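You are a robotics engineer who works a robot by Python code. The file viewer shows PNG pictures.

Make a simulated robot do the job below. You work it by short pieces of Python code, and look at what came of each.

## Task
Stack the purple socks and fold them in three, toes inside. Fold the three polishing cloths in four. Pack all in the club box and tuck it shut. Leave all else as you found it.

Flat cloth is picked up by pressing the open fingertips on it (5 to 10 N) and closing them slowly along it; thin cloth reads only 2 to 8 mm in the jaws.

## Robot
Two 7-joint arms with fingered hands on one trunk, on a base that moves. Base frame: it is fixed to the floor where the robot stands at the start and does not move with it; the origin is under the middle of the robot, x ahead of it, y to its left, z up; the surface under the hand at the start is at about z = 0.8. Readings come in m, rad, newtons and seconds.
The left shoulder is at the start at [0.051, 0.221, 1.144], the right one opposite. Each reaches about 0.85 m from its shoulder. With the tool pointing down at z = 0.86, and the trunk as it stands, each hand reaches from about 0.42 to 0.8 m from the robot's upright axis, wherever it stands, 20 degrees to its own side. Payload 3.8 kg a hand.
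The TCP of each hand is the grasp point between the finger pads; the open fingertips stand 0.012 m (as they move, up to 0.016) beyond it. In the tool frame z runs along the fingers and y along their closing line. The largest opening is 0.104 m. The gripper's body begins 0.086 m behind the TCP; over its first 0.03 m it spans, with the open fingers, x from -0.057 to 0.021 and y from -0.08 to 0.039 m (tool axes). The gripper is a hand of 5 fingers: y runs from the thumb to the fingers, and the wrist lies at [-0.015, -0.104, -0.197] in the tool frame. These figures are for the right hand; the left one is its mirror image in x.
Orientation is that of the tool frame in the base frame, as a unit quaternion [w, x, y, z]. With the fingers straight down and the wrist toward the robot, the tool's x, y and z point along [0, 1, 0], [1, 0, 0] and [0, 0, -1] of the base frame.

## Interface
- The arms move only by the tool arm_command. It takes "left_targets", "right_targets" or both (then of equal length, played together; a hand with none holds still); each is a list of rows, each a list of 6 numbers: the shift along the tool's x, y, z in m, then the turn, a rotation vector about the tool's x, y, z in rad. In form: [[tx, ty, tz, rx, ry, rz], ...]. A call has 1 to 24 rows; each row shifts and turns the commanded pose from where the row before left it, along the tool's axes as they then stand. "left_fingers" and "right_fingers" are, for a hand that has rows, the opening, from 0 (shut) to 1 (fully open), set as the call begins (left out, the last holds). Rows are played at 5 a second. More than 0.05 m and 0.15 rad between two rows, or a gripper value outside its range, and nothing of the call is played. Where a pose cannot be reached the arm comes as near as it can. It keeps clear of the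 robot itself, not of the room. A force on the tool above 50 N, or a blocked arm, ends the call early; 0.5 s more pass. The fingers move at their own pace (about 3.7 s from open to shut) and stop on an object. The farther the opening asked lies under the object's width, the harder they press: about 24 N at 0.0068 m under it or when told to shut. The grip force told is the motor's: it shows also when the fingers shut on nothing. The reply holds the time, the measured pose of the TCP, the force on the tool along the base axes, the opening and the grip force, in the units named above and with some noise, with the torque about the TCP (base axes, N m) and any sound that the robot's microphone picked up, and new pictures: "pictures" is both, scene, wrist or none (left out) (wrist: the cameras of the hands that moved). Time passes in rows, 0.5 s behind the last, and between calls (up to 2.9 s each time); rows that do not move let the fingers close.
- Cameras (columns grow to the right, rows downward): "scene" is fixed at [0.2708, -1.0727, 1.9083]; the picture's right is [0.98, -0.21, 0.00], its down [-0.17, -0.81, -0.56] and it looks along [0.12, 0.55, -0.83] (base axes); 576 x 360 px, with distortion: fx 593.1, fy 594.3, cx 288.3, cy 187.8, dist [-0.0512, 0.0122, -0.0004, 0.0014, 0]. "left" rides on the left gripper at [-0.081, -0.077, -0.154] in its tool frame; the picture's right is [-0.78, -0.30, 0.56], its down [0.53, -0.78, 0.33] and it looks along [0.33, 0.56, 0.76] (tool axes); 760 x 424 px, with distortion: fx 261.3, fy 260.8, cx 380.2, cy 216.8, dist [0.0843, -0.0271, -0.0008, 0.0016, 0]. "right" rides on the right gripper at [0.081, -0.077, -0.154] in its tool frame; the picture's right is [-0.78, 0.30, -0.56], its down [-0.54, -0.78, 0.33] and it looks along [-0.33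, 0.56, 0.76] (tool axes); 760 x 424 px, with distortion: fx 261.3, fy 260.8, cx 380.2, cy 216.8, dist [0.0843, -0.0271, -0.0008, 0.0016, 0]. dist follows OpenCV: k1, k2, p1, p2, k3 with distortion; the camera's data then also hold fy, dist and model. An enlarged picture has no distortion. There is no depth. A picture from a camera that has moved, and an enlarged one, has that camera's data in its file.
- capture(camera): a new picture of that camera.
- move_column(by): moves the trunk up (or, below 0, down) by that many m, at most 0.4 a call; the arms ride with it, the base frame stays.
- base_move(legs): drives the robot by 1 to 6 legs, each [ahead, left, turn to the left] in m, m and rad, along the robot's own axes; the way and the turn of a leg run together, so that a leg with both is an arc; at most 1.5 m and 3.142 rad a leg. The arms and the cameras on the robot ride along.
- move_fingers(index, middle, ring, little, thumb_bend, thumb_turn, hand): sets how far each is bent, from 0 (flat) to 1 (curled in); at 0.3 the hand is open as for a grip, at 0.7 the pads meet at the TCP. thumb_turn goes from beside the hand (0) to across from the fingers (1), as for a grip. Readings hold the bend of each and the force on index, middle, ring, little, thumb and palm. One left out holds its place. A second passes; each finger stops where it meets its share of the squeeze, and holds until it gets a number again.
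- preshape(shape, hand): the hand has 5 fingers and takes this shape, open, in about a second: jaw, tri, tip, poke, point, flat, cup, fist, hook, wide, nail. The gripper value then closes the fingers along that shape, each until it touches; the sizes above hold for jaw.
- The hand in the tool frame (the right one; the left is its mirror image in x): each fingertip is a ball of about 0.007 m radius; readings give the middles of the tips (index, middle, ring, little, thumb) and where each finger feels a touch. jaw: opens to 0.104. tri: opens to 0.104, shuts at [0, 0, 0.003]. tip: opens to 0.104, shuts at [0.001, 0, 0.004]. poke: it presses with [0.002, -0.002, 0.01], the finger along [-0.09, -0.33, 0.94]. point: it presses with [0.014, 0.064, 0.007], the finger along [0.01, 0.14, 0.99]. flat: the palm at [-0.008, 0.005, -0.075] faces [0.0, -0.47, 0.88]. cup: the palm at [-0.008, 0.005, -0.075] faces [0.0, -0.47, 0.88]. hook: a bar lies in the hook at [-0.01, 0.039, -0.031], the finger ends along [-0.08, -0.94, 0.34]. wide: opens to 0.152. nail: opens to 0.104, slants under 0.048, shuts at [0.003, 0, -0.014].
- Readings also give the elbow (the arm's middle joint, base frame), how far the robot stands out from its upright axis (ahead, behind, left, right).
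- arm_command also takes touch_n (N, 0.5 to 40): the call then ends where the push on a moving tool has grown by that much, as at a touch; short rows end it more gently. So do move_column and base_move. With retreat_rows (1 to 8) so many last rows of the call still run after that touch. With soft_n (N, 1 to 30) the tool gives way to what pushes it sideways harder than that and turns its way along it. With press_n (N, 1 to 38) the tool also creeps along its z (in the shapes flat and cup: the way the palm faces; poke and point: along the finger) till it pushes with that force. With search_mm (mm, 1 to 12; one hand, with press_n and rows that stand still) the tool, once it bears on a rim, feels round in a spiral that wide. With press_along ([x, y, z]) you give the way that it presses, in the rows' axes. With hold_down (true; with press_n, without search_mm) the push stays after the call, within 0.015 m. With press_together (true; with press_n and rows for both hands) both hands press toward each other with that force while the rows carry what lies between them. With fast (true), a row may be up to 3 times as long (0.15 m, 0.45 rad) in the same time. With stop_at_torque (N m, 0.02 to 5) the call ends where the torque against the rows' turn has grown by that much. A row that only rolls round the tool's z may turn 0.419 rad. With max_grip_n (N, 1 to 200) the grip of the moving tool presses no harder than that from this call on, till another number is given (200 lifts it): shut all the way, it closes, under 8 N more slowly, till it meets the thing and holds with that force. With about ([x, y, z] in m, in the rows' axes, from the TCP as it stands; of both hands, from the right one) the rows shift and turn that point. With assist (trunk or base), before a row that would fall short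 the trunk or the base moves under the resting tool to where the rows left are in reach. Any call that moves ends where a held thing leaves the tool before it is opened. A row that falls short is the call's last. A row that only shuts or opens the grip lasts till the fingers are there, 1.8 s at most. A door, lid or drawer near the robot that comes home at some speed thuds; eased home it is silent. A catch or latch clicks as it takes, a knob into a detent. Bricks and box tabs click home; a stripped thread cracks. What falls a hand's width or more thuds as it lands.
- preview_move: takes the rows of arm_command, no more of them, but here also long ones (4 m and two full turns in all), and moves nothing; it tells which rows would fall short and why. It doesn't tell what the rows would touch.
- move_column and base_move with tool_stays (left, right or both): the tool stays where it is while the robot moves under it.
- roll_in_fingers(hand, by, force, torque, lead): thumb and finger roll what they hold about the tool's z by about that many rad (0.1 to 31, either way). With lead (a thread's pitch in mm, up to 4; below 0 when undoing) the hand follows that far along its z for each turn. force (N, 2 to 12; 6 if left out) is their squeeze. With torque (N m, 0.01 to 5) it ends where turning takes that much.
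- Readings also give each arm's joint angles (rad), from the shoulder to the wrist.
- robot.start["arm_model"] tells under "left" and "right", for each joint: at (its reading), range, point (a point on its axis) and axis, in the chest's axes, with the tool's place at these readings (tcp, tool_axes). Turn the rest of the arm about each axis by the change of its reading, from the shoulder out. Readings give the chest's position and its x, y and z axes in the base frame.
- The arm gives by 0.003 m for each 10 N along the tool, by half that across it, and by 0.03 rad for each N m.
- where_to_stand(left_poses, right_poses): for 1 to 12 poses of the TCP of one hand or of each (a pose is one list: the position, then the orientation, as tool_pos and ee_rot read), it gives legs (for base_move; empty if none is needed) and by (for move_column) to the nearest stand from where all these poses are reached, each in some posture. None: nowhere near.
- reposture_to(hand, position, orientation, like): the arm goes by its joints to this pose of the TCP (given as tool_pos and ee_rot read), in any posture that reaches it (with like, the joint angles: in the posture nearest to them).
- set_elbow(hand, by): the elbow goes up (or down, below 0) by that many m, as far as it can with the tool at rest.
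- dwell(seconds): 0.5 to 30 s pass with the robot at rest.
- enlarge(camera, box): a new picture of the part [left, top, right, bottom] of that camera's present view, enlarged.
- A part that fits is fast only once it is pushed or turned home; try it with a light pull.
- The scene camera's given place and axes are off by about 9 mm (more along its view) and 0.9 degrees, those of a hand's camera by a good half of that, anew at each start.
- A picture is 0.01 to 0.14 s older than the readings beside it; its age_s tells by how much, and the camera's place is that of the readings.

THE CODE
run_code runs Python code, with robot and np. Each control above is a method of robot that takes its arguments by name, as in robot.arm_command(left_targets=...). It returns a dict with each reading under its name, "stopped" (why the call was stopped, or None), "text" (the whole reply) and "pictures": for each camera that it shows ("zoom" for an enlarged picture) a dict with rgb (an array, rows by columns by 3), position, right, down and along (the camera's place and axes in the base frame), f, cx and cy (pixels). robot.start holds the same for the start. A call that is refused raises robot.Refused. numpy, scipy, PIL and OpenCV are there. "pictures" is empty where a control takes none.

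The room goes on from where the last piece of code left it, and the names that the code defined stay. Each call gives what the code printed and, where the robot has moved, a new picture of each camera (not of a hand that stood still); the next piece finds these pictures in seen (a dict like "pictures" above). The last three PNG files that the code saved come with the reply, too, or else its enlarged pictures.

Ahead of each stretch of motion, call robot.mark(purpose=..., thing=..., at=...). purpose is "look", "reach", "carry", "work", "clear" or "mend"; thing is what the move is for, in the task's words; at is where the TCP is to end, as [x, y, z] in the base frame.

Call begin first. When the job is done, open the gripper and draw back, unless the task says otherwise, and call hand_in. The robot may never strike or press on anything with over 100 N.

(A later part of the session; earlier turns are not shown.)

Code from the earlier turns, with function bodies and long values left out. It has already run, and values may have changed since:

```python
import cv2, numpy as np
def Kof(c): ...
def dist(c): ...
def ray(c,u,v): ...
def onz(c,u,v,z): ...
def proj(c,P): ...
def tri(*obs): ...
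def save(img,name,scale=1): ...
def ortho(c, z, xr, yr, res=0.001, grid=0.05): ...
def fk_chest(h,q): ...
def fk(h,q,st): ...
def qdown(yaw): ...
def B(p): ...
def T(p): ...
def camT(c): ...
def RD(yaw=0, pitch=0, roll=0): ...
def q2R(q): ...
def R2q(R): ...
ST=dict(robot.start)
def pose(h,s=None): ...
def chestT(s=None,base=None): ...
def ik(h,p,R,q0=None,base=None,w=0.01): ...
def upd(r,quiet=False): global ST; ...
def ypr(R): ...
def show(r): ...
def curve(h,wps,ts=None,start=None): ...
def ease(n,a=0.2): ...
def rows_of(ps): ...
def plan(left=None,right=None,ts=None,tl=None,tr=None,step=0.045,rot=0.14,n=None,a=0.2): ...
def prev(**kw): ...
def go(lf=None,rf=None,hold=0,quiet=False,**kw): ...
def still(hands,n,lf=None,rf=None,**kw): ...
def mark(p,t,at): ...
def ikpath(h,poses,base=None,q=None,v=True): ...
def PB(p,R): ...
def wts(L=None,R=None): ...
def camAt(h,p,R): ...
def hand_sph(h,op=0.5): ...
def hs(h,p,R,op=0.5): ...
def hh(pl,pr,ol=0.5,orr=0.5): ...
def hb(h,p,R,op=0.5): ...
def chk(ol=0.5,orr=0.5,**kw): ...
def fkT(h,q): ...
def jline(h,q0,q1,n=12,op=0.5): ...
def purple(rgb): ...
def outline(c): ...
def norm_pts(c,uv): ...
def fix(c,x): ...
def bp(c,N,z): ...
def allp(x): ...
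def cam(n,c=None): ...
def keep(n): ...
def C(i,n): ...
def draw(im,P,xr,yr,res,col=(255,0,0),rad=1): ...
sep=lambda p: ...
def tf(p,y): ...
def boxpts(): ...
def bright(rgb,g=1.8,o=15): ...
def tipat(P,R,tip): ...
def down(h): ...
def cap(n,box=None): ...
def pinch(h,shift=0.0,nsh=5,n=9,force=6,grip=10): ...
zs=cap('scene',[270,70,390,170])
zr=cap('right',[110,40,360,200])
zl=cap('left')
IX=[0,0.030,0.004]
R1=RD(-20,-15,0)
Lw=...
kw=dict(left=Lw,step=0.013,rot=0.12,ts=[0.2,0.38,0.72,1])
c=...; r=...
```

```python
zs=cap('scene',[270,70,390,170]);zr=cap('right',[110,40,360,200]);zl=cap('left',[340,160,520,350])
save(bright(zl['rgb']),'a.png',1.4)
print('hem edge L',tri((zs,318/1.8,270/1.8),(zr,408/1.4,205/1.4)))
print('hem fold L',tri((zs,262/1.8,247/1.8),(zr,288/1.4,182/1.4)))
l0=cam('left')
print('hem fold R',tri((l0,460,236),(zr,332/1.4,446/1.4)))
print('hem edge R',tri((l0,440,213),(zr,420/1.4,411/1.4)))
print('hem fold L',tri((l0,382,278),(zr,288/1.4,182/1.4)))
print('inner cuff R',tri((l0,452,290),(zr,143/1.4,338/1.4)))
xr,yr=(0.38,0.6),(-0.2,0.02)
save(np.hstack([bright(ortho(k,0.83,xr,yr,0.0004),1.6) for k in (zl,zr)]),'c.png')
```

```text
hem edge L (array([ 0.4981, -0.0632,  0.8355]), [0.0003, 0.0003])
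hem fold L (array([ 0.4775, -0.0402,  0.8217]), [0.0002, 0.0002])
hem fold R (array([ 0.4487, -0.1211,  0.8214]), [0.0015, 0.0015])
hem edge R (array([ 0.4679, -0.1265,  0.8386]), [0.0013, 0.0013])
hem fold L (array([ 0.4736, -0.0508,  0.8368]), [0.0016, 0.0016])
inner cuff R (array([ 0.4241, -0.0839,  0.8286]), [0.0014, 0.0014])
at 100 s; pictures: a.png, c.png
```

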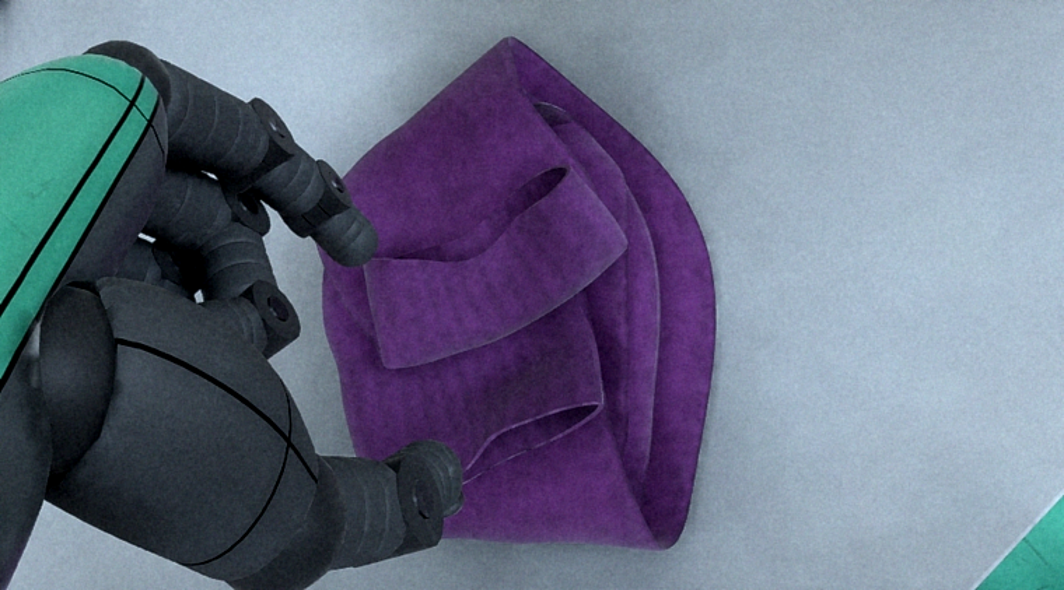

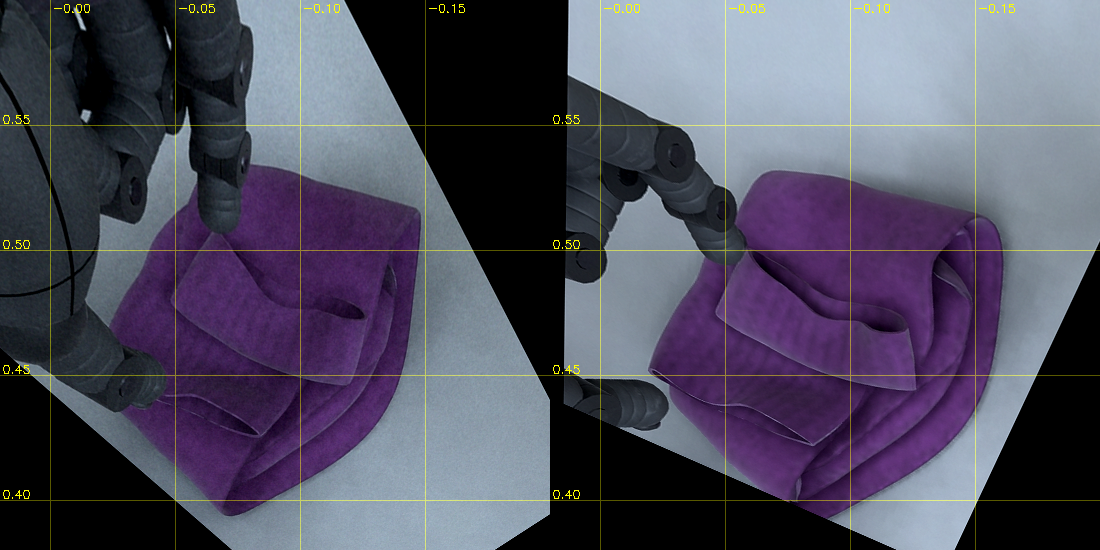

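```python
R1=RD(-20,-30,0)
pts=[[0.497,-0.102,0.848],[0.492,-0.100,0.8325],[0.478,-0.095,0.833],[0.468,-0.091,0.847],[0.453,-0.086,0.854],[0.437,-0.08,0.85],[0.422,-0.074,0.843]]
Lw=[(tipat(p,R1,IX),R1) for p in pts]+[([0.42,-0.04,0.895],RD(-22,-20))]
mark('mend','purple socks',Lw[-2][0])
kw=dict(left=Lw,step=0.02,rot=0.14,ts=[0.2,0.3,0.42,0.54,0.64,0.73,0.82,1],n=24,a=0.05)
chk(0.45,0.5,**kw);r=prev(**kw)
if 'every row' in r['text']:
    r=go(**kw)
    c=cap('right',[60,40,310,200]);save(bright(c['rgb']),'a.png',1.4)
    c=cap('left',[340,130,540,330]);save(bright(c['rgb']),'b.png',1.4)
```

```text
hand-hand [0.119, 0.111, 0.099, 0.095, 0.089, 0.082, 0.083, 0.085, 0.088, 0.091, 0.094, 0.097, 0.099, 0.096, 0.094, 0.091, 0.09, 0.091, 0.093, 0.096, 0.1, 0.103, 0.106, 0.111, 0.117, 0.12]
min box L 0.102 R 0.031 min z L 0.823 R 0.951
25 rows: every row is in reach
left fingertips at the last pose, as now bent (base frame): [[0.427, -0.137, 0.881], [0.419, -0.122, 0.942], [0.428, -0.108, 0.95], [0.436, -0.099, 0.956], [0.379, -0.105, 0.903]]
t 106.1 stopped: None
  left [ 0.4201 -0.0397  0.895 ] [-22.1 -19.9   0.1] F [ 0.  -0.1 -0.4] w 0.0468 g 0.0 ff [0.0, 0.1, 0.0, 0.0, 0.1, 0.0]
  right [ 0.4762 -0.3098  0.9639] [28.1 -0.4  0.1] F [ 0.2  0.  -0.5] w 0.0522 g 0.0 ff [0.0, 0.0, 0.0, 0.1, 0.0, 0.0]
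  > left joints allow a turn about the tool's z of: [4.014, -1.92]
at 106 s; pictures: scene, left, a.png, b.png
```

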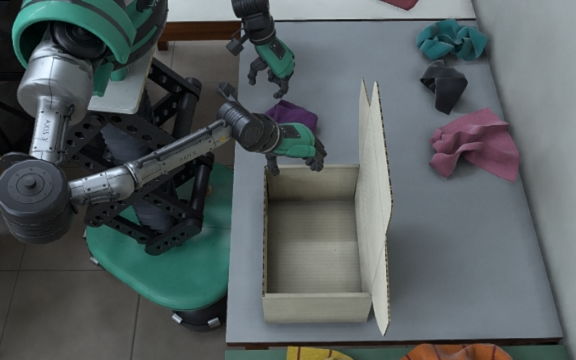

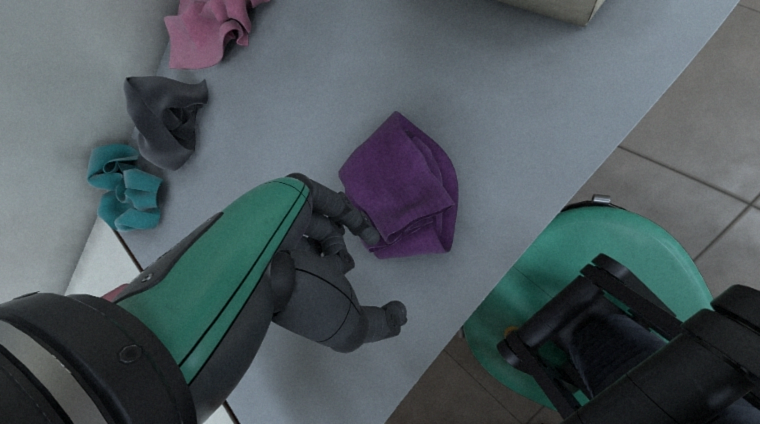

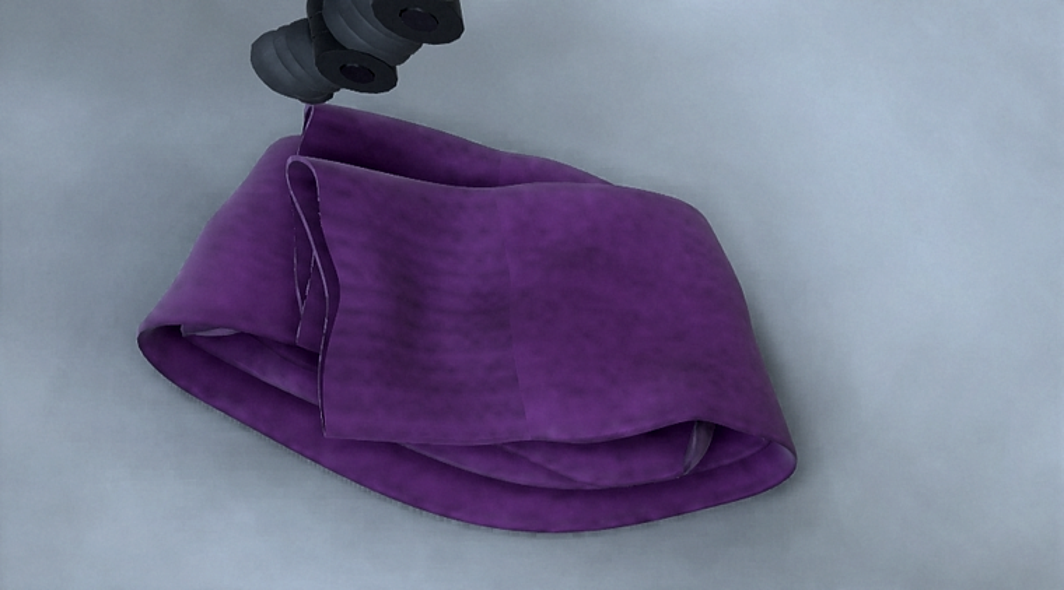

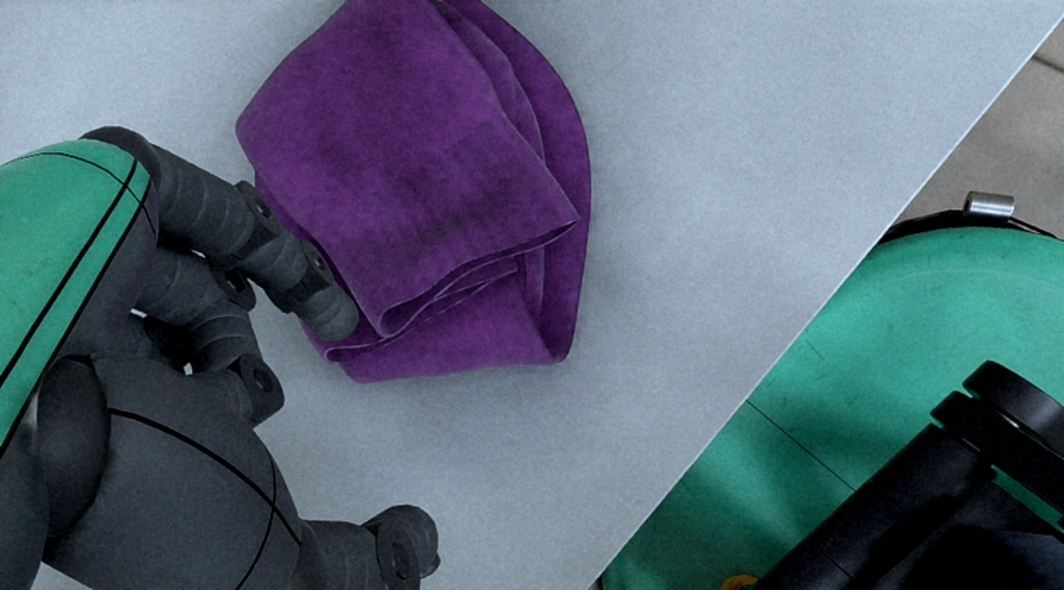

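```python
zt=cap('scene',[408,10,498,68]);save(bright(zt['rgb'],1.8),'a.png',2)
zg=cap('scene',[405,55,485,120]);save(bright(zg['rgb'],2.3,5),'b.png',2)
zp=cap('scene',[420,100,530,190]);save(bright(zp['rgb'],1.4),'c.png',2)
```

```text
at 106 s; pictures: a.png, b.png, c.png
```

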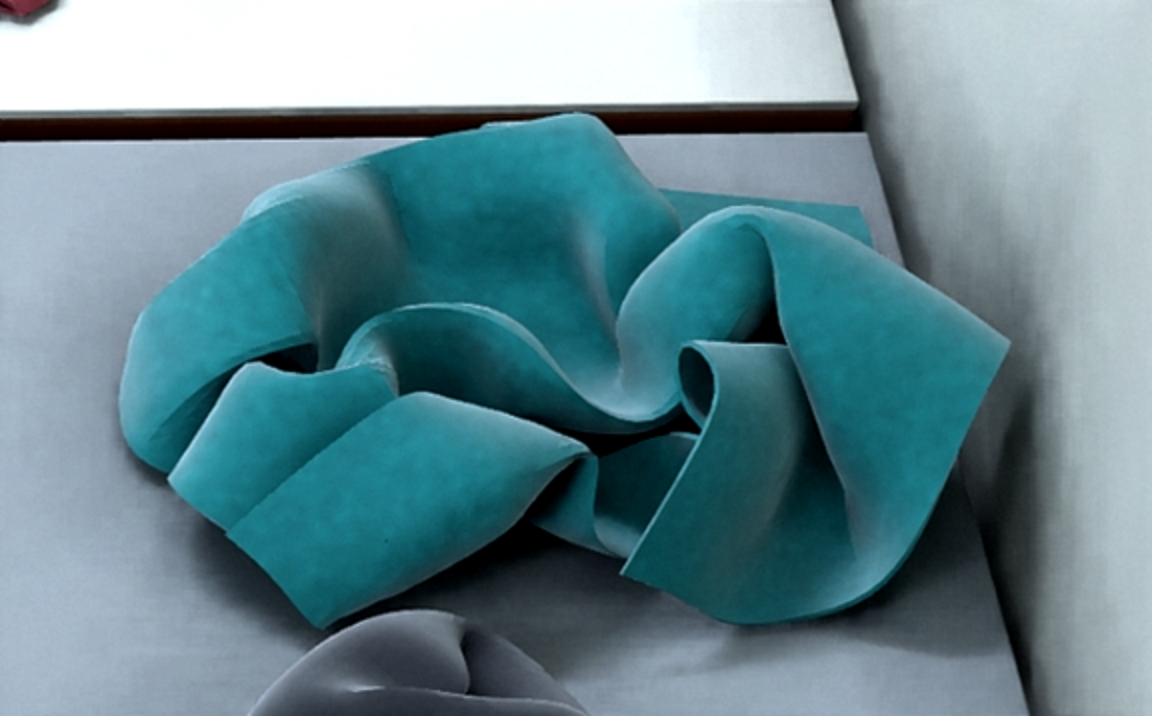

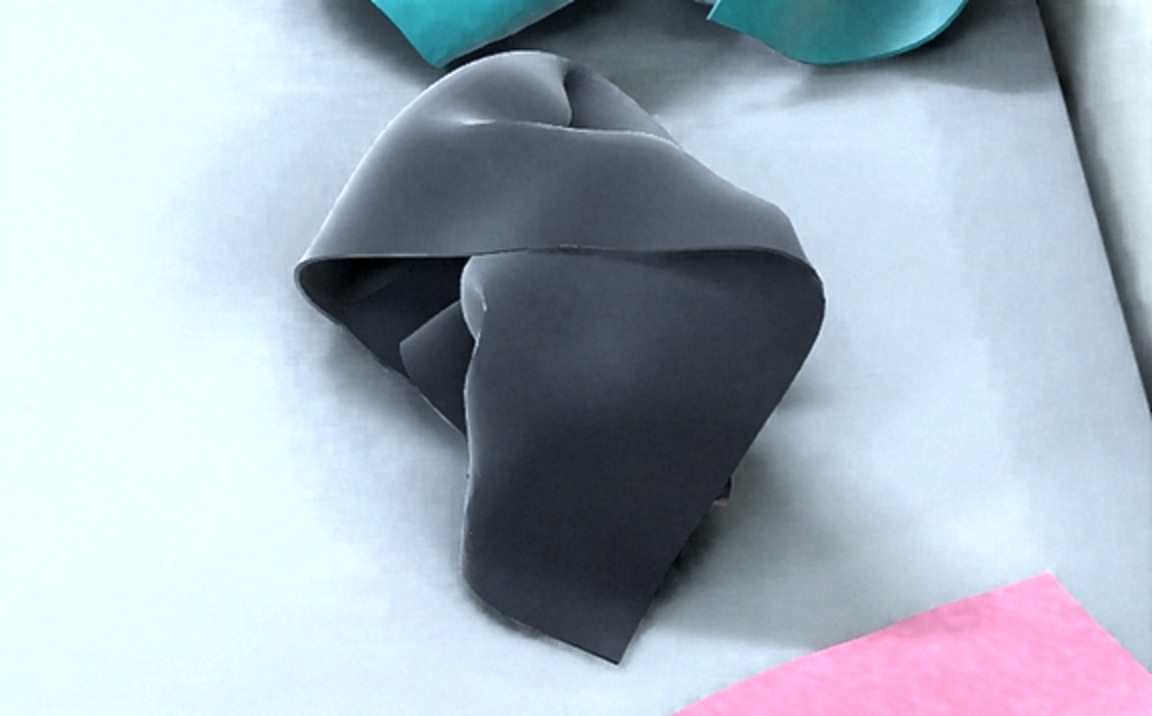

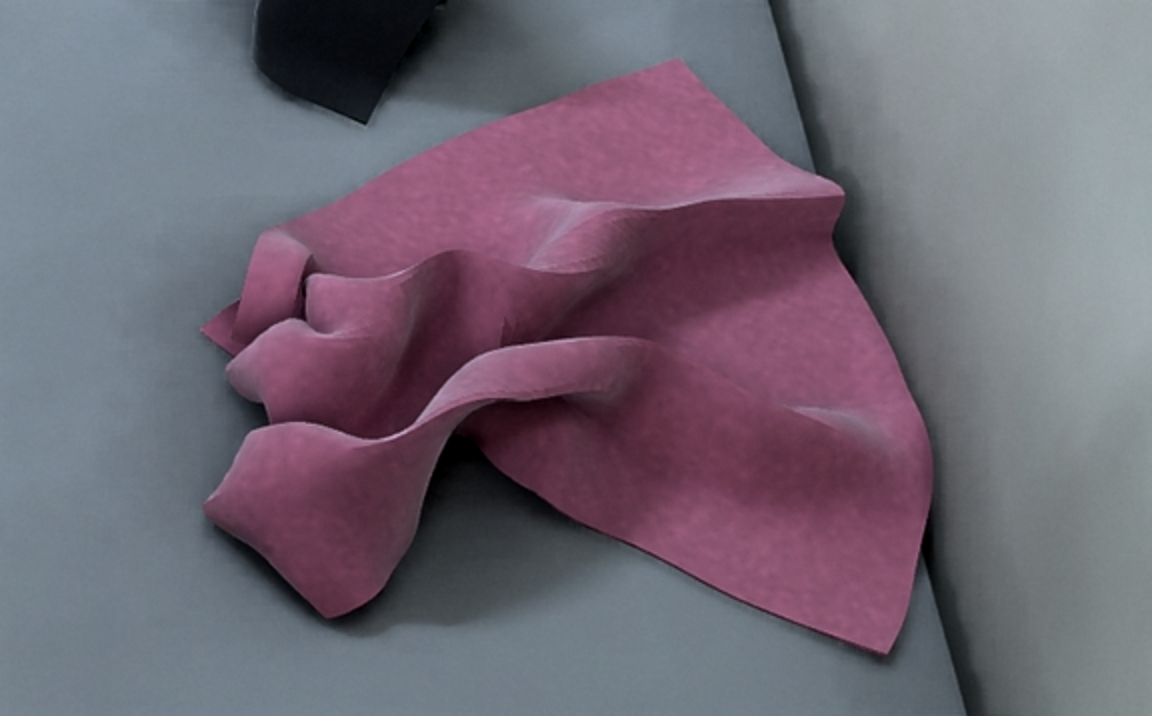

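```python
lt=cap('left',[70,135,190,240]);save(bright(lt['rgb'],2.0),'a.png',1.5)
lg=cap('left',[105,65,225,180]);save(bright(lg['rgb'],2.5,5),'b.png',1.5)
rg=cap('right',[300,0,440,110]);save(bright(rg['rgb'],2.5,5),'c.png',1.5)
```

```text
at 106 s; pictures: a.png, b.png, c.png
```

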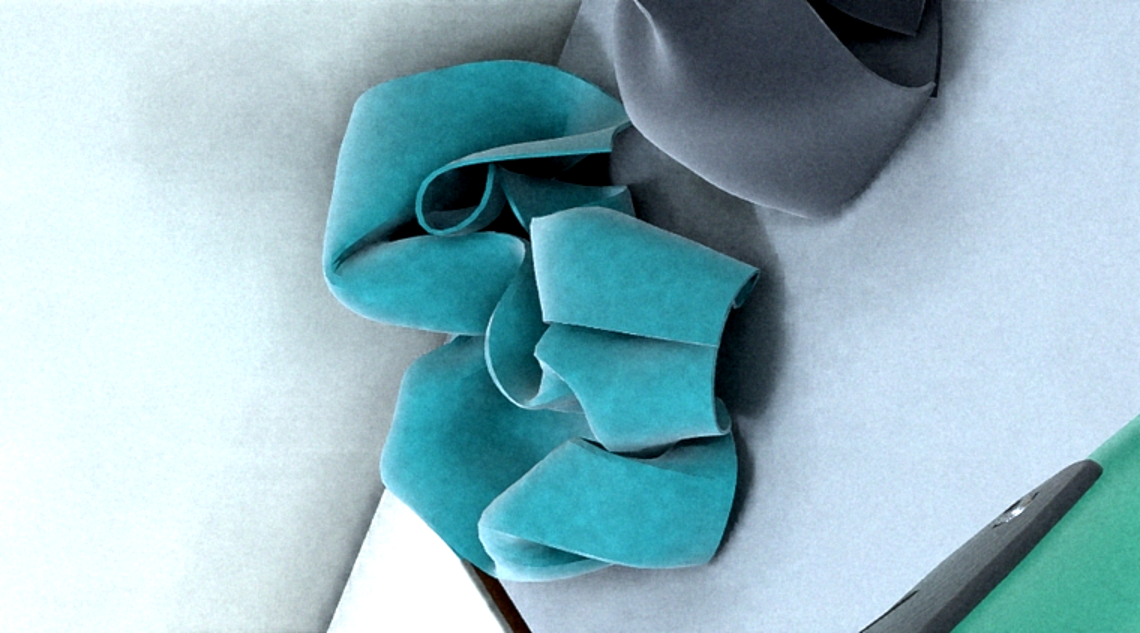

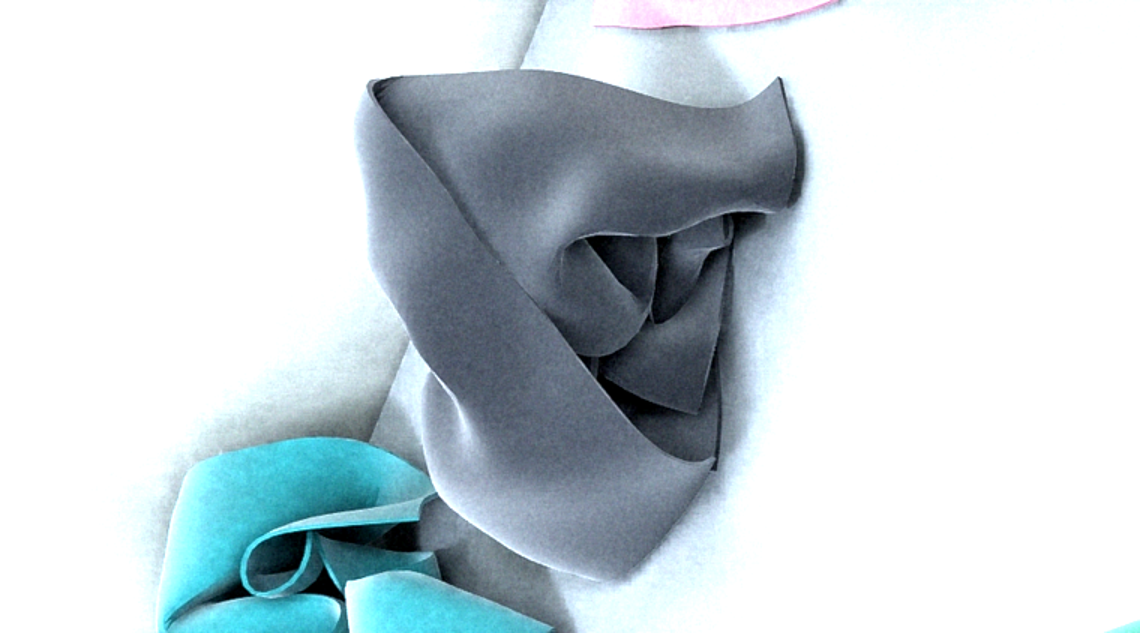

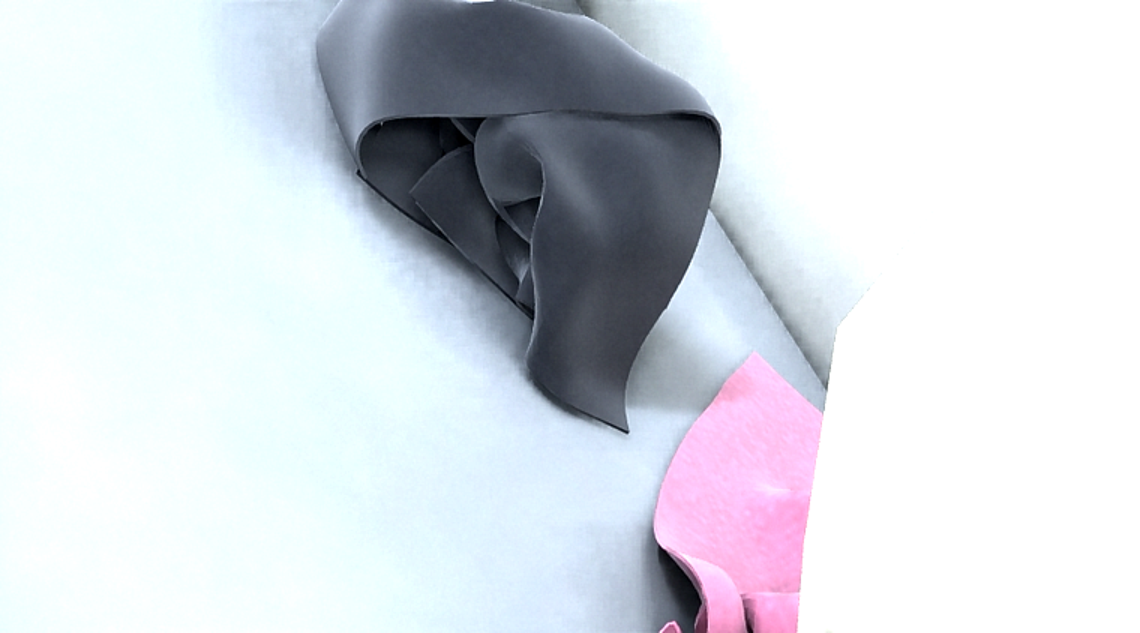

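```python
def t3(*o):
    p,e=tri(*[(c,u/s,v/s) for c,s,u,v in o]);return p.round(4),e
print('grey c1',t3((zg,2,618,663),(lg,1.5,779,77),(rg,1.5,628,432)))
print('grey top',t3((zg,2,823,290),(lg,1.5,372,82),(rg,1.5,719,130)))
print('grey hood near',t3((zg,2,298,272),(lg,1.5,712,459),(rg,1.5,360,150)))
print('grey c3',t3((lg,1.5,715,470),(rg,1.5,357,173)))
print('grey c2',t3((zg,2,400,345),(lg,1.5,697,413),(rg,1.5,410,193)))
print('pink FL',t3((zp,2,680,60),(rg,1.5,753,353),(lg,1.5,595,25)))
for n,(u,v) in dict(FR=(888,655),NL=(200,330),NR=(330,618),NR2=(205,508)).items(): print('pink',n,onz(zp,u/2,v/2,0.803))
print('teal A',t3((zt,2,620,574),(lt,1.5,611,152)))
print('teal B',onz(zt,431,103.5,0.802))
print('teal C',t3((zt,2,228,535),(lt,1.5,715,345)))
print('teal D',t3((zt,2,320,628),(lt,1.5,758,272)))
print('teal E',t3((zt,2,168,483),(lt,1.5,725,433)))
print('teal F',t3((zt,2,405,395),(lt,1.5,545,321)))
print('teal G',t3((zt,2,1010,342),(lt,1.5,358,98)))
print('teal H',t3((zt,2,590,452),(lt,1.5,532,219)))
print('teal I',t3((zt,2,690,342),(lt,1.5,425,180)))
rp=cap('right',[360,50,440,160]);lp=cap('left',[150,0,290,85])
save(bright(lp['rgb'],1.5),'a.png',1.5)
```

```text
grey c1 (array([ 0.8657, -0.0409,  0.7945]), [0.0015, 0.0041, 0.0049])
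grey top (array([0.9047, 0.0139, 0.8609]), [0.0048, 0.0059, 0.0059])
grey hood near (array([0.8041, 0.06  , 0.808 ]), [0.0042, 0.0039, 0.0037])
grey c3 (array([0.7977, 0.0557, 0.8064]), [0.0032, 0.0032])
grey c2 (array([0.8295, 0.054 , 0.7975]), [0.0018, 0.0041, 0.0046])
pink FL (array([ 0.9674, -0.0154,  0.7939]), [0.0017, 0.0059, 0.005])
pink FR [ 0.9804 -0.2475  0.803 ]
pink NL [ 0.8021 -0.1291  0.803 ]
pink NR [ 0.8249 -0.2334  0.803 ]
pink NR2 [ 0.7946 -0.1944  0.803 ]
teal A (array([0.9117, 0.1411, 0.8159]), [0.0017, 0.0017])
teal B [0.99   0.2687 0.802 ]
teal C (array([0.8303, 0.1556, 0.8143]), [0.0017, 0.0017])
teal D (array([0.8509, 0.1416, 0.8006]), [0.0018, 0.0018])
teal E (array([0.8216, 0.1787, 0.8077]), [0.0018, 0.0018])
teal F (array([0.8666, 0.1748, 0.8357]), [0.0016, 0.0016])
teal G (array([0.9947, 0.1791, 0.8427]), [0.0003, 0.0003])
teal H (array([0.9058, 0.1638, 0.8296]), [0.0019, 0.0019])
teal I (array([0.9228, 0.1683, 0.8507]), [0.0021, 0.0021])
at 106 s; pictures: a.png
```

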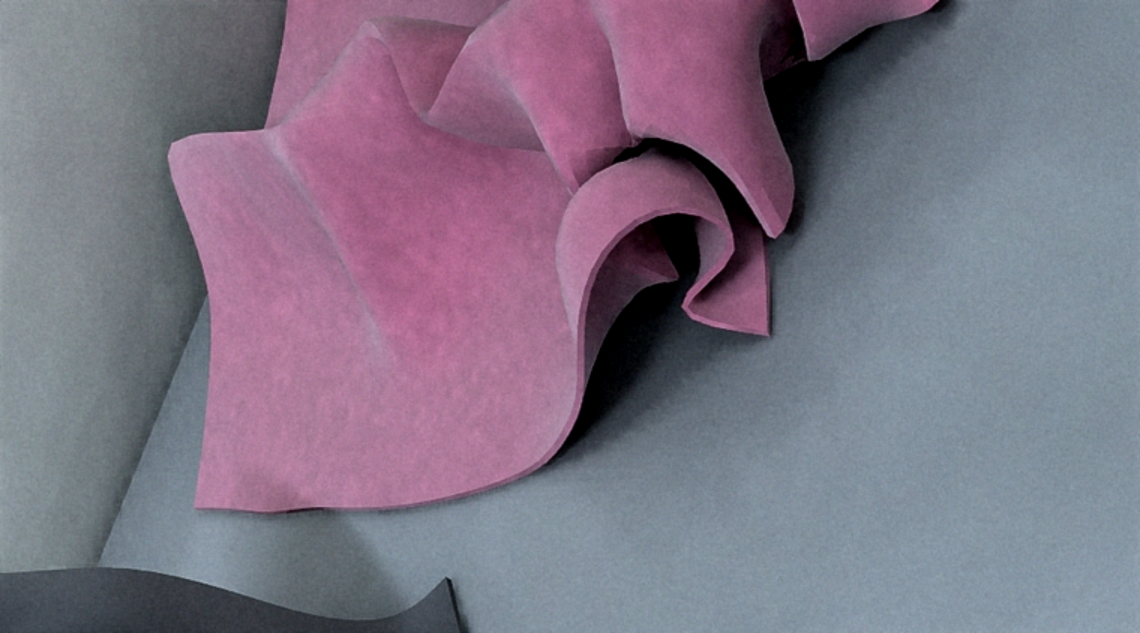

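```python
SHAPE={'left':'tip','right':'jaw'}
def hand_sph(h,op=0.5):
    ty=0.007+0.052*op;S=[]
    def cp(a,b,r,n=4):
        for t in np.linspace(0,1,n): S.append(np.r_[np.array(a)*(1-t)+np.array(b)*t,r])
    for i,(x,z) in enumerate(((0.006,0.004),(-0.011,0.004),(-0.028,0),(-0.044,-0.016))):
        if SHAPE[h]=='tip' and i>0:
            cp([x+0.004,-0.006,-0.05],[x,0.012,-0.035],0.008,3);cp([x,0.012,-0.035],[x,0.022,-0.08],0.011,3)
        else:
            mid=[x,0.025+0.03*op,-0.036];cp([0 if SHAPE[h]=='tip' else x,ty,z],mid,0.008,4);cp(mid,[x,0.022,-0.08],0.011,3)
    for x in(0.002,-0.018,-0.038): cp([x,0.018,-0.09],[x*0.6-0.007,-0.055,-0.14],0.021,4)
    cp([0,-ty,0.003],[0,-0.025-0.03*op,-0.05],0.008,4);cp([0,-0.025-0.03*op,-0.05],[0,-0.04,-0.1],0.017,3)
    cp([-0.015,-0.065,-0.152],[-0.015,-0.104,-0.197],0.042,3)
    cp([0.081,-0.08,-0.16],[0.081,-0.08,-0.16],0.026,1);cp([0.07,-0.09,-0.165],[0.02,-0.08,-0.17],0.012,3)
    S=np.array(S)
    if h=='left':S[:,0]*=-1
    return S
Rg=RD(-72,0,40)
print(Rg@np.array([0.015,-0.104,-0.197]),Rg@np.array([-0.081,-0.077,-0.154]))
Lw=[([0.6,-0.01,0.94],RD(-40,0,15)),([0.86,-0.03,0.935],Rg)]
kw=dict(left=Lw)
chk(0.25,0.5,**kw);r=prev(**kw)
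if 'every row' in r['text']:
    mark('reach','grey polishing cloth',Lw[-1][0])
    r=go(lf=0.25,**kw)
```

```text
[-0.1416  0.0633  0.1606] [-0.177   0.0235  0.0659]
hand-hand [0.124, 0.127, 0.134, 0.149, 0.167, 0.185, 0.204, 0.21, 0.22, 0.233, 0.25, 0.271, 0.286, 0.291]
min box L 0.112 R 0.032 min z L 0.876 R 0.952
13 rows: every row is in reach
left fingertips at the last pose, as now bent (base frame): [[0.843, -0.231, 0.932], [0.812, -0.199, 0.977], [0.82, -0.195, 0.993], [0.824, -0.194, 1.006], [0.835, -0.169, 0.933]]
t 109.1 stopped: None
  left [ 0.8599 -0.0309  0.9349] [-72.3  -0.   40.1] F [ 0.2 -0.2 -0.5] w 0.0258 g 0.1 ff [0.0, 0.0, 0.1, 0.0, 0.1, 0.1]
  right [ 0.4763 -0.3097  0.9639] [28.1 -0.4  0.1] F [ 0.   0.  -0.6] w 0.0522 g 0.2 ff [0.0, 0.0, 0.0, 0.1, 0.2, 0.1]
  > left joints allow a turn about the tool's z of: [0.175, 0.0]
at 109 s; pictures: scene, left
```

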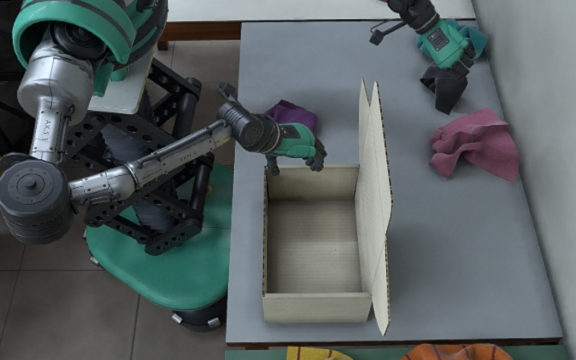

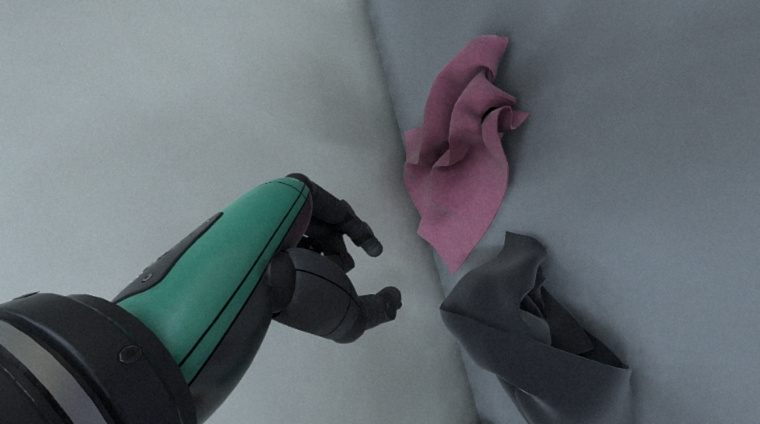

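```python
l1=cap('left',[430,200,650,424]);save(bright(l1['rgb'],2.5,5),'a.png',1.4)
l2=cap('left',[390,20,550,280]);save(bright(l2['rgb'],1.6,5),'b.png',1.4)
l0=cam('left')
print('c1',onz(l0,506,231,0.803),tri((l0,506,231),(zg,309,331.5)),tri((l0,506,231),(lg,779/1.5,77/1.5)))
print('top',tri((l0,441,307),(zg,823/2,290/2)))
print('pinkFL',tri((l0,454,273),(zp,340,30)),'NL',tri((l0,529,113),(zp,100,165)))
mark('reach','grey polishing cloth',[0.86,-0.03,0.85])
r=upd(robot.move_column(by=-0.085,tool_stays='right'))
print(ST['chest position'],ST['left_joint angles'],ST['right_joint angles'])
```

```text
c1 [ 0.8665 -0.0428  0.803 ] (array([ 0.8672, -0.0441,  0.7992]), [0.0023, 0.0023]) (array([ 0.8715, -0.043 ,  0.7966]), [0.0012, 0.0012])
top (array([0.9056, 0.0083, 0.8641]), [0.003, 0.003])
pinkFL (array([ 0.9669, -0.0205,  0.7992]), [0.0009, 0.0009]) NL (array([ 0.8055, -0.1246,  0.7988]), [0.0022, 0.0022])
t 111.1 stopped: None
  left [ 0.8592 -0.0306  0.8512] [-72.1  -0.1  39.9] F [ 0.  -0.2 -0.3] w 0.0258 g 0.0 ff [0.1, 0.0, 0.1, 0.0, 0.0, 0.0]
  right [ 0.4762 -0.3099  0.9644] [28.1 -0.4 -0. ] F [ 0.2 -0.1 -0.4] w 0.0522 g 0.1 ff [0.1, 0.0, 0.1, 0.1, 0.0, 0.0]
[0.1086, -0.0582, 1.1329] [1.199, 0.234, -0.878, 0.997, 0.764, -0.777, -0.859] [1.232, 1.674, -0.949, 2.409, 1.567, -0.986, 0.213]
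at 111 s; pictures: scene, left, a.png, b.png
```

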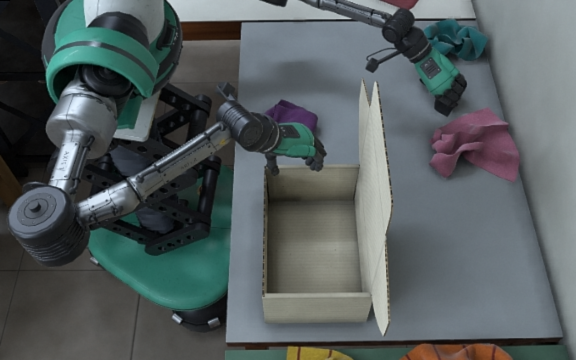

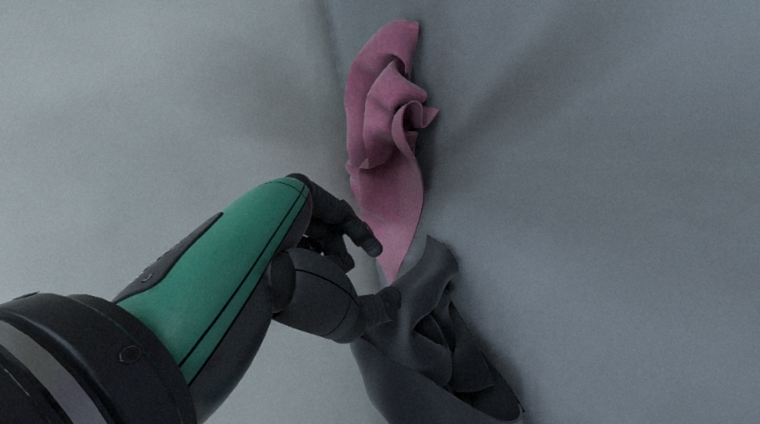

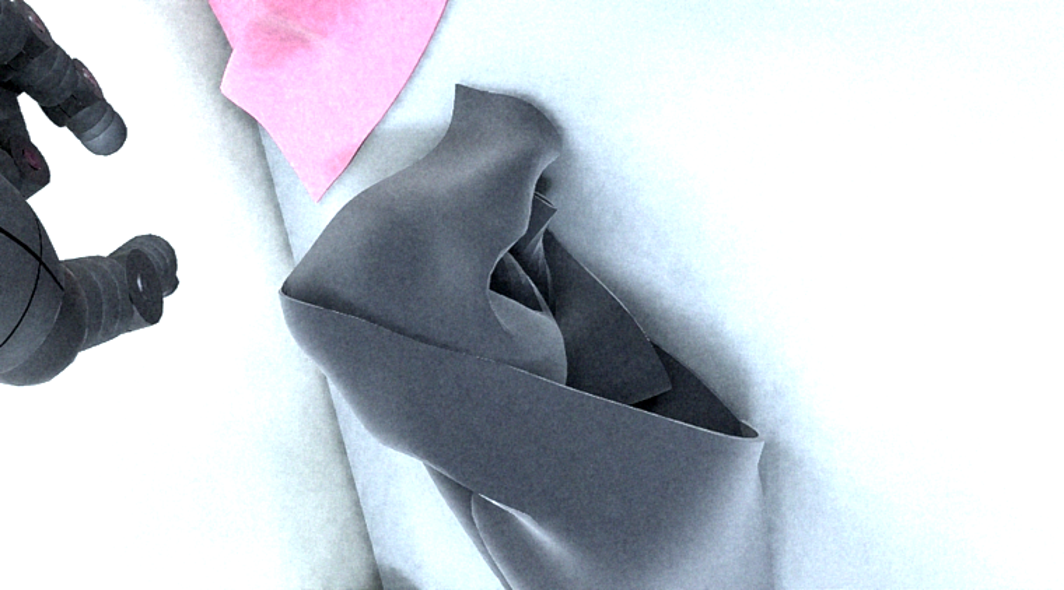

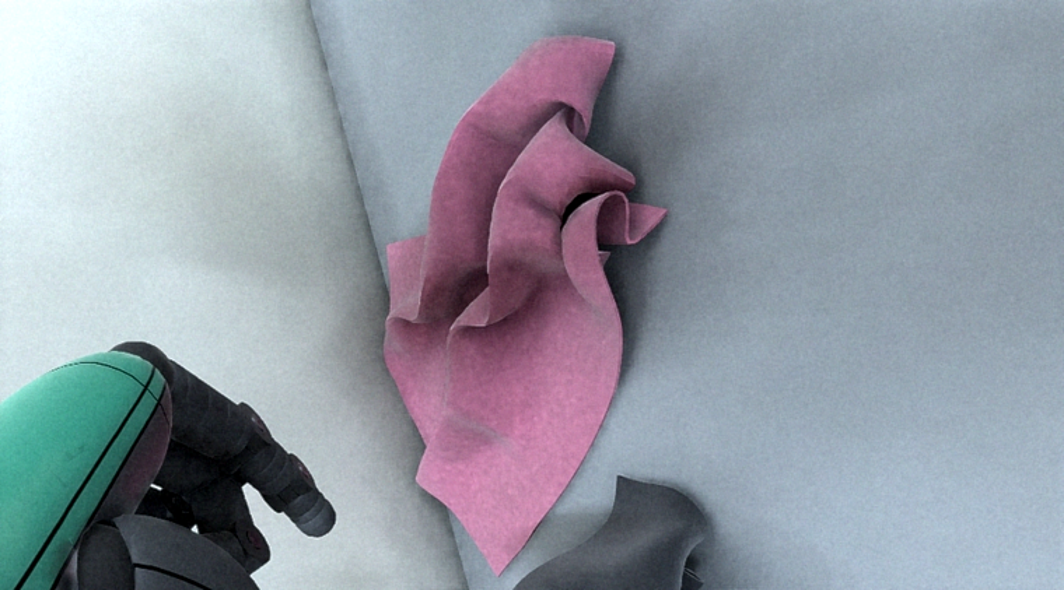

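```python
G=np.array([0.8605,-0.025])
mark('reach','grey polishing cloth',[*G,0.812])
r=go(left=[([*G,0.815],Rg)],step=0.012,quiet=True)
r=still(['left'],4,press_n=5,press_along=down('left'))
l1=cap('left',[320,180,520,380]);save(bright(l1['rgb'],2.5,5),'a.png',1.4)
zs=cap('scene',[405,55,485,120]);save(bright(zs['rgb'],2.3,5),'b.png',1.6)
```

```text
t 113.7 stopped: None
  left [ 0.8608 -0.0265  0.819 ] [-72.2  -0.2  40.1] F [ 0.8 -0.1  6.1] w 0.0256 g 0.0 ff [0.0, 0.0, 0.0, 0.1, 0.0, 0.1]
  right [ 0.4758 -0.3101  0.9641] [28.1 -0.4  0.1] F [ 0.3  0.1 -0.4] w 0.0522 g 0.0 ff [0.0, 0.0, 0.0, 0.0, 0.0, 0.0]
  > left joints allow a turn about the tool's z of: [0.524, -1.92]
at 114 s; pictures: scene, left, a.png, b.png
```

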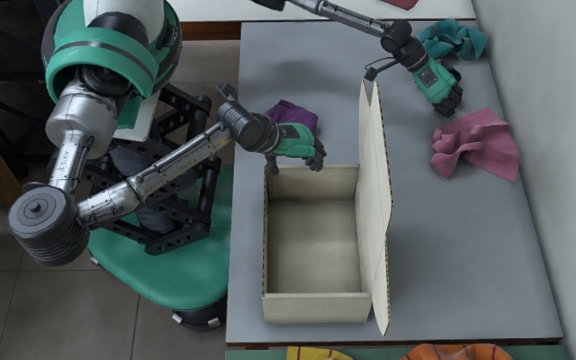

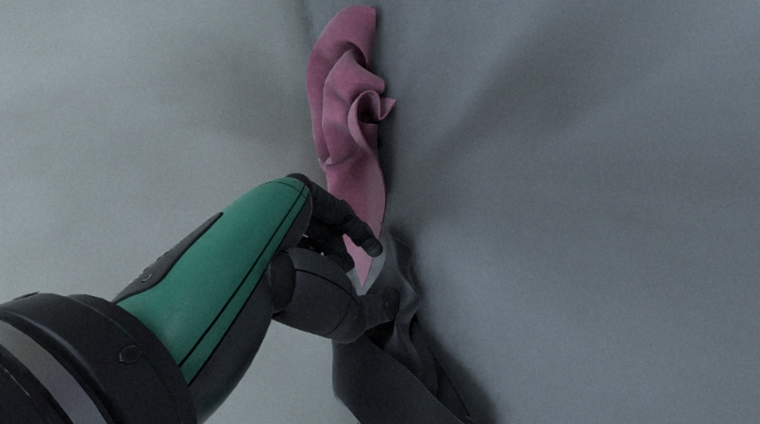

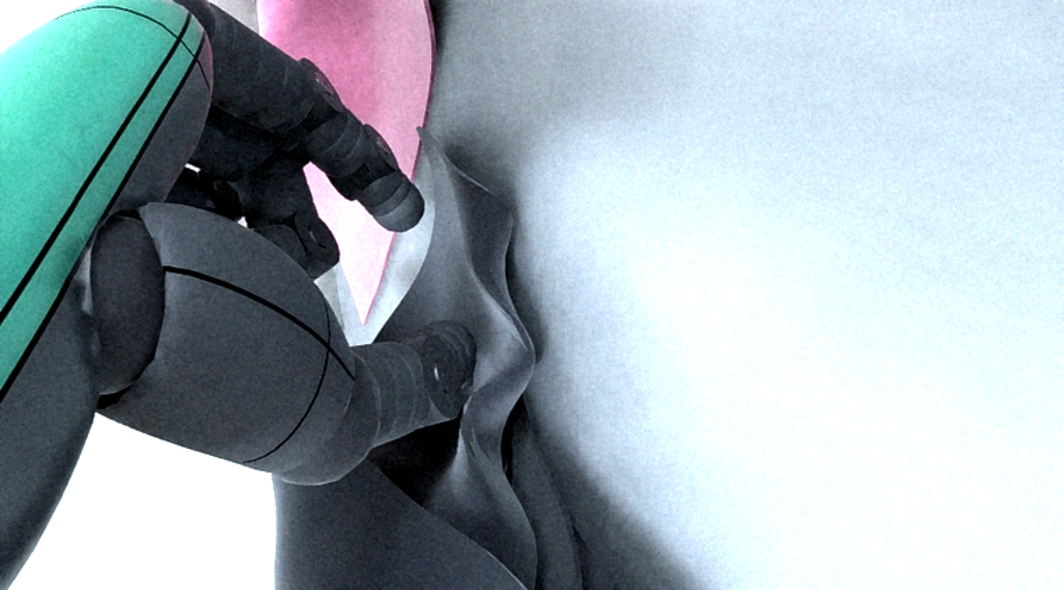

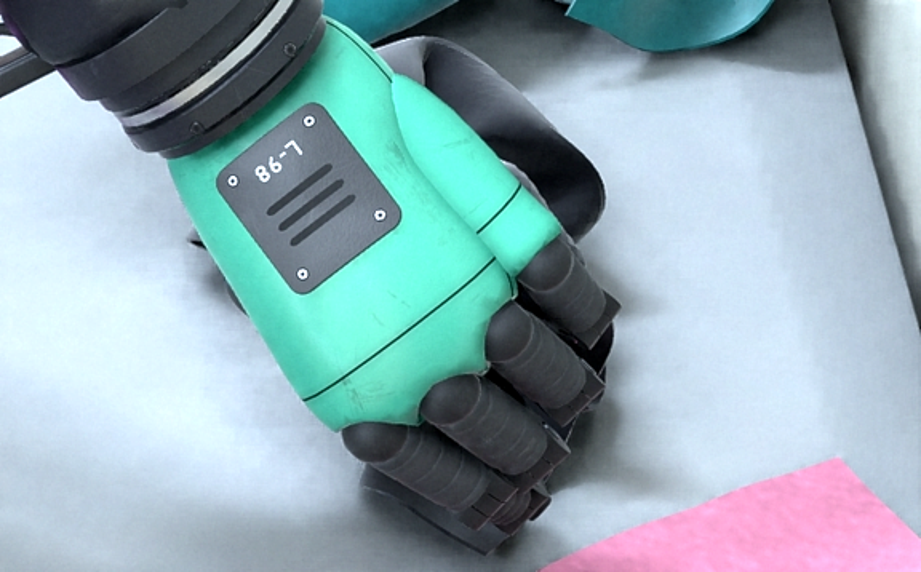

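```python
print(t3((l1,1.4,420,127),(zs,1.6,492,553)),onz(zs,492/1.6,553/1.6,0.8),onz(zs,362/1.6,487/1.6,0.805))
def tips(h):
    p,R=pose(h);F=np.array(ST[h+'_fingertips']);return (F@R.T+p)[[0,4]]
print(tips('left'))
rg=cap('right',[300,0,440,130]);save(bright(rg['rgb'],2.5,5),'c.png',1.5)
```

```text
(array([ 0.8618, -0.0586,  0.8066]), [0.0018, 0.0018]) [ 0.8629 -0.055   0.8   ] [ 0.8287 -0.0349  0.805 ]
[[ 0.8701 -0.045   0.8157]
 [ 0.8563 -0.0051  0.817 ]]
at 114 s; pictures: c.png
```

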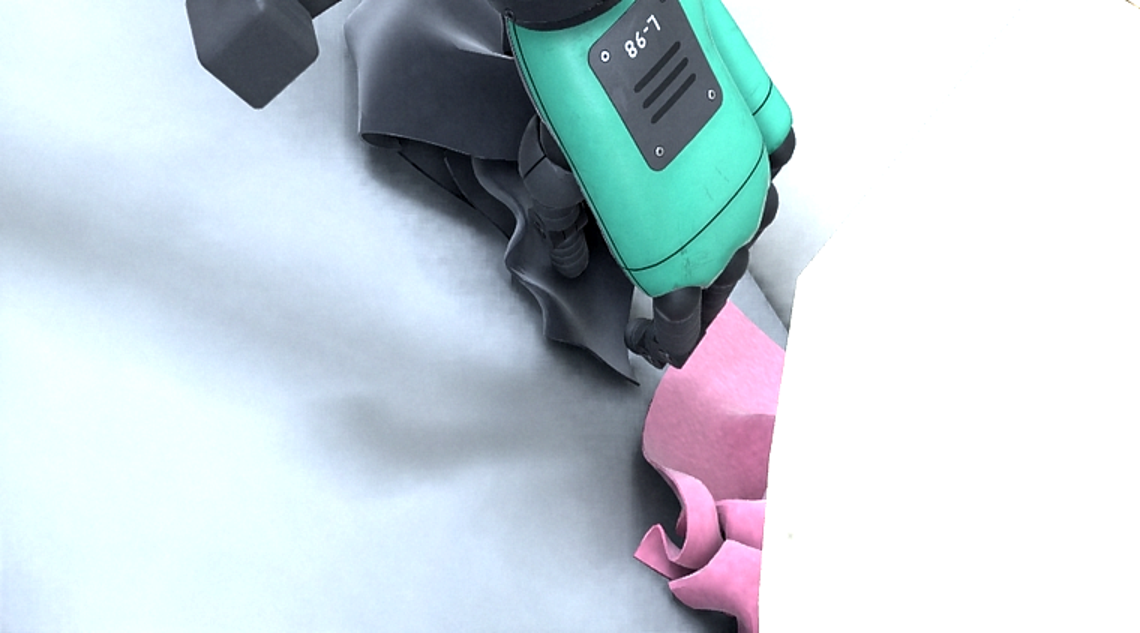

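```python
Rg2=RD(-74,-5,38)
G=np.array([0.8535,-0.034])
mark('reach','grey polishing cloth',[*G,0.812])
r=go(left=[([0.858,-0.029,0.825],Rg2),([*G,0.82],Rg2),([*G,0.8135],Rg2)],lf=0.21,step=0.007,quiet=True)
r=still(['left'],3,press_n=5,press_along=down('left'))
print(tips('left'))
l1=cap('left',[320,180,520,380]);save(bright(l1['rgb'],2.5,5),'a.png',1.4)
rg=cap('right',[330,20,420,100]);save(bright(rg['rgb'],2.5,5),'c.png',1.5)
```

```text
t 116.6 stopped: None
  left [ 0.8544 -0.0334  0.8155] [-73.7  -4.4  38.3] F [0.  0.8 4.4] w 0.0212 g 0.0 ff [4.1, 0.0, 0.1, 0.0, 0.0, 0.1]
  right [ 0.4759 -0.3099  0.9641] [28.1 -0.4  0.1] F [ 0.  -0.1 -0.1] w 0.0522 g 0.1 ff [0.0, 0.1, 0.1, 0.0, 0.1, 0.0]
  > left joints allow a turn about the tool's z of: [0.349, -1.92]
[[ 0.8608 -0.0491  0.8116]
 [ 0.8506 -0.015   0.8147]]
at 117 s; pictures: scene, left, a.png, c.png
```

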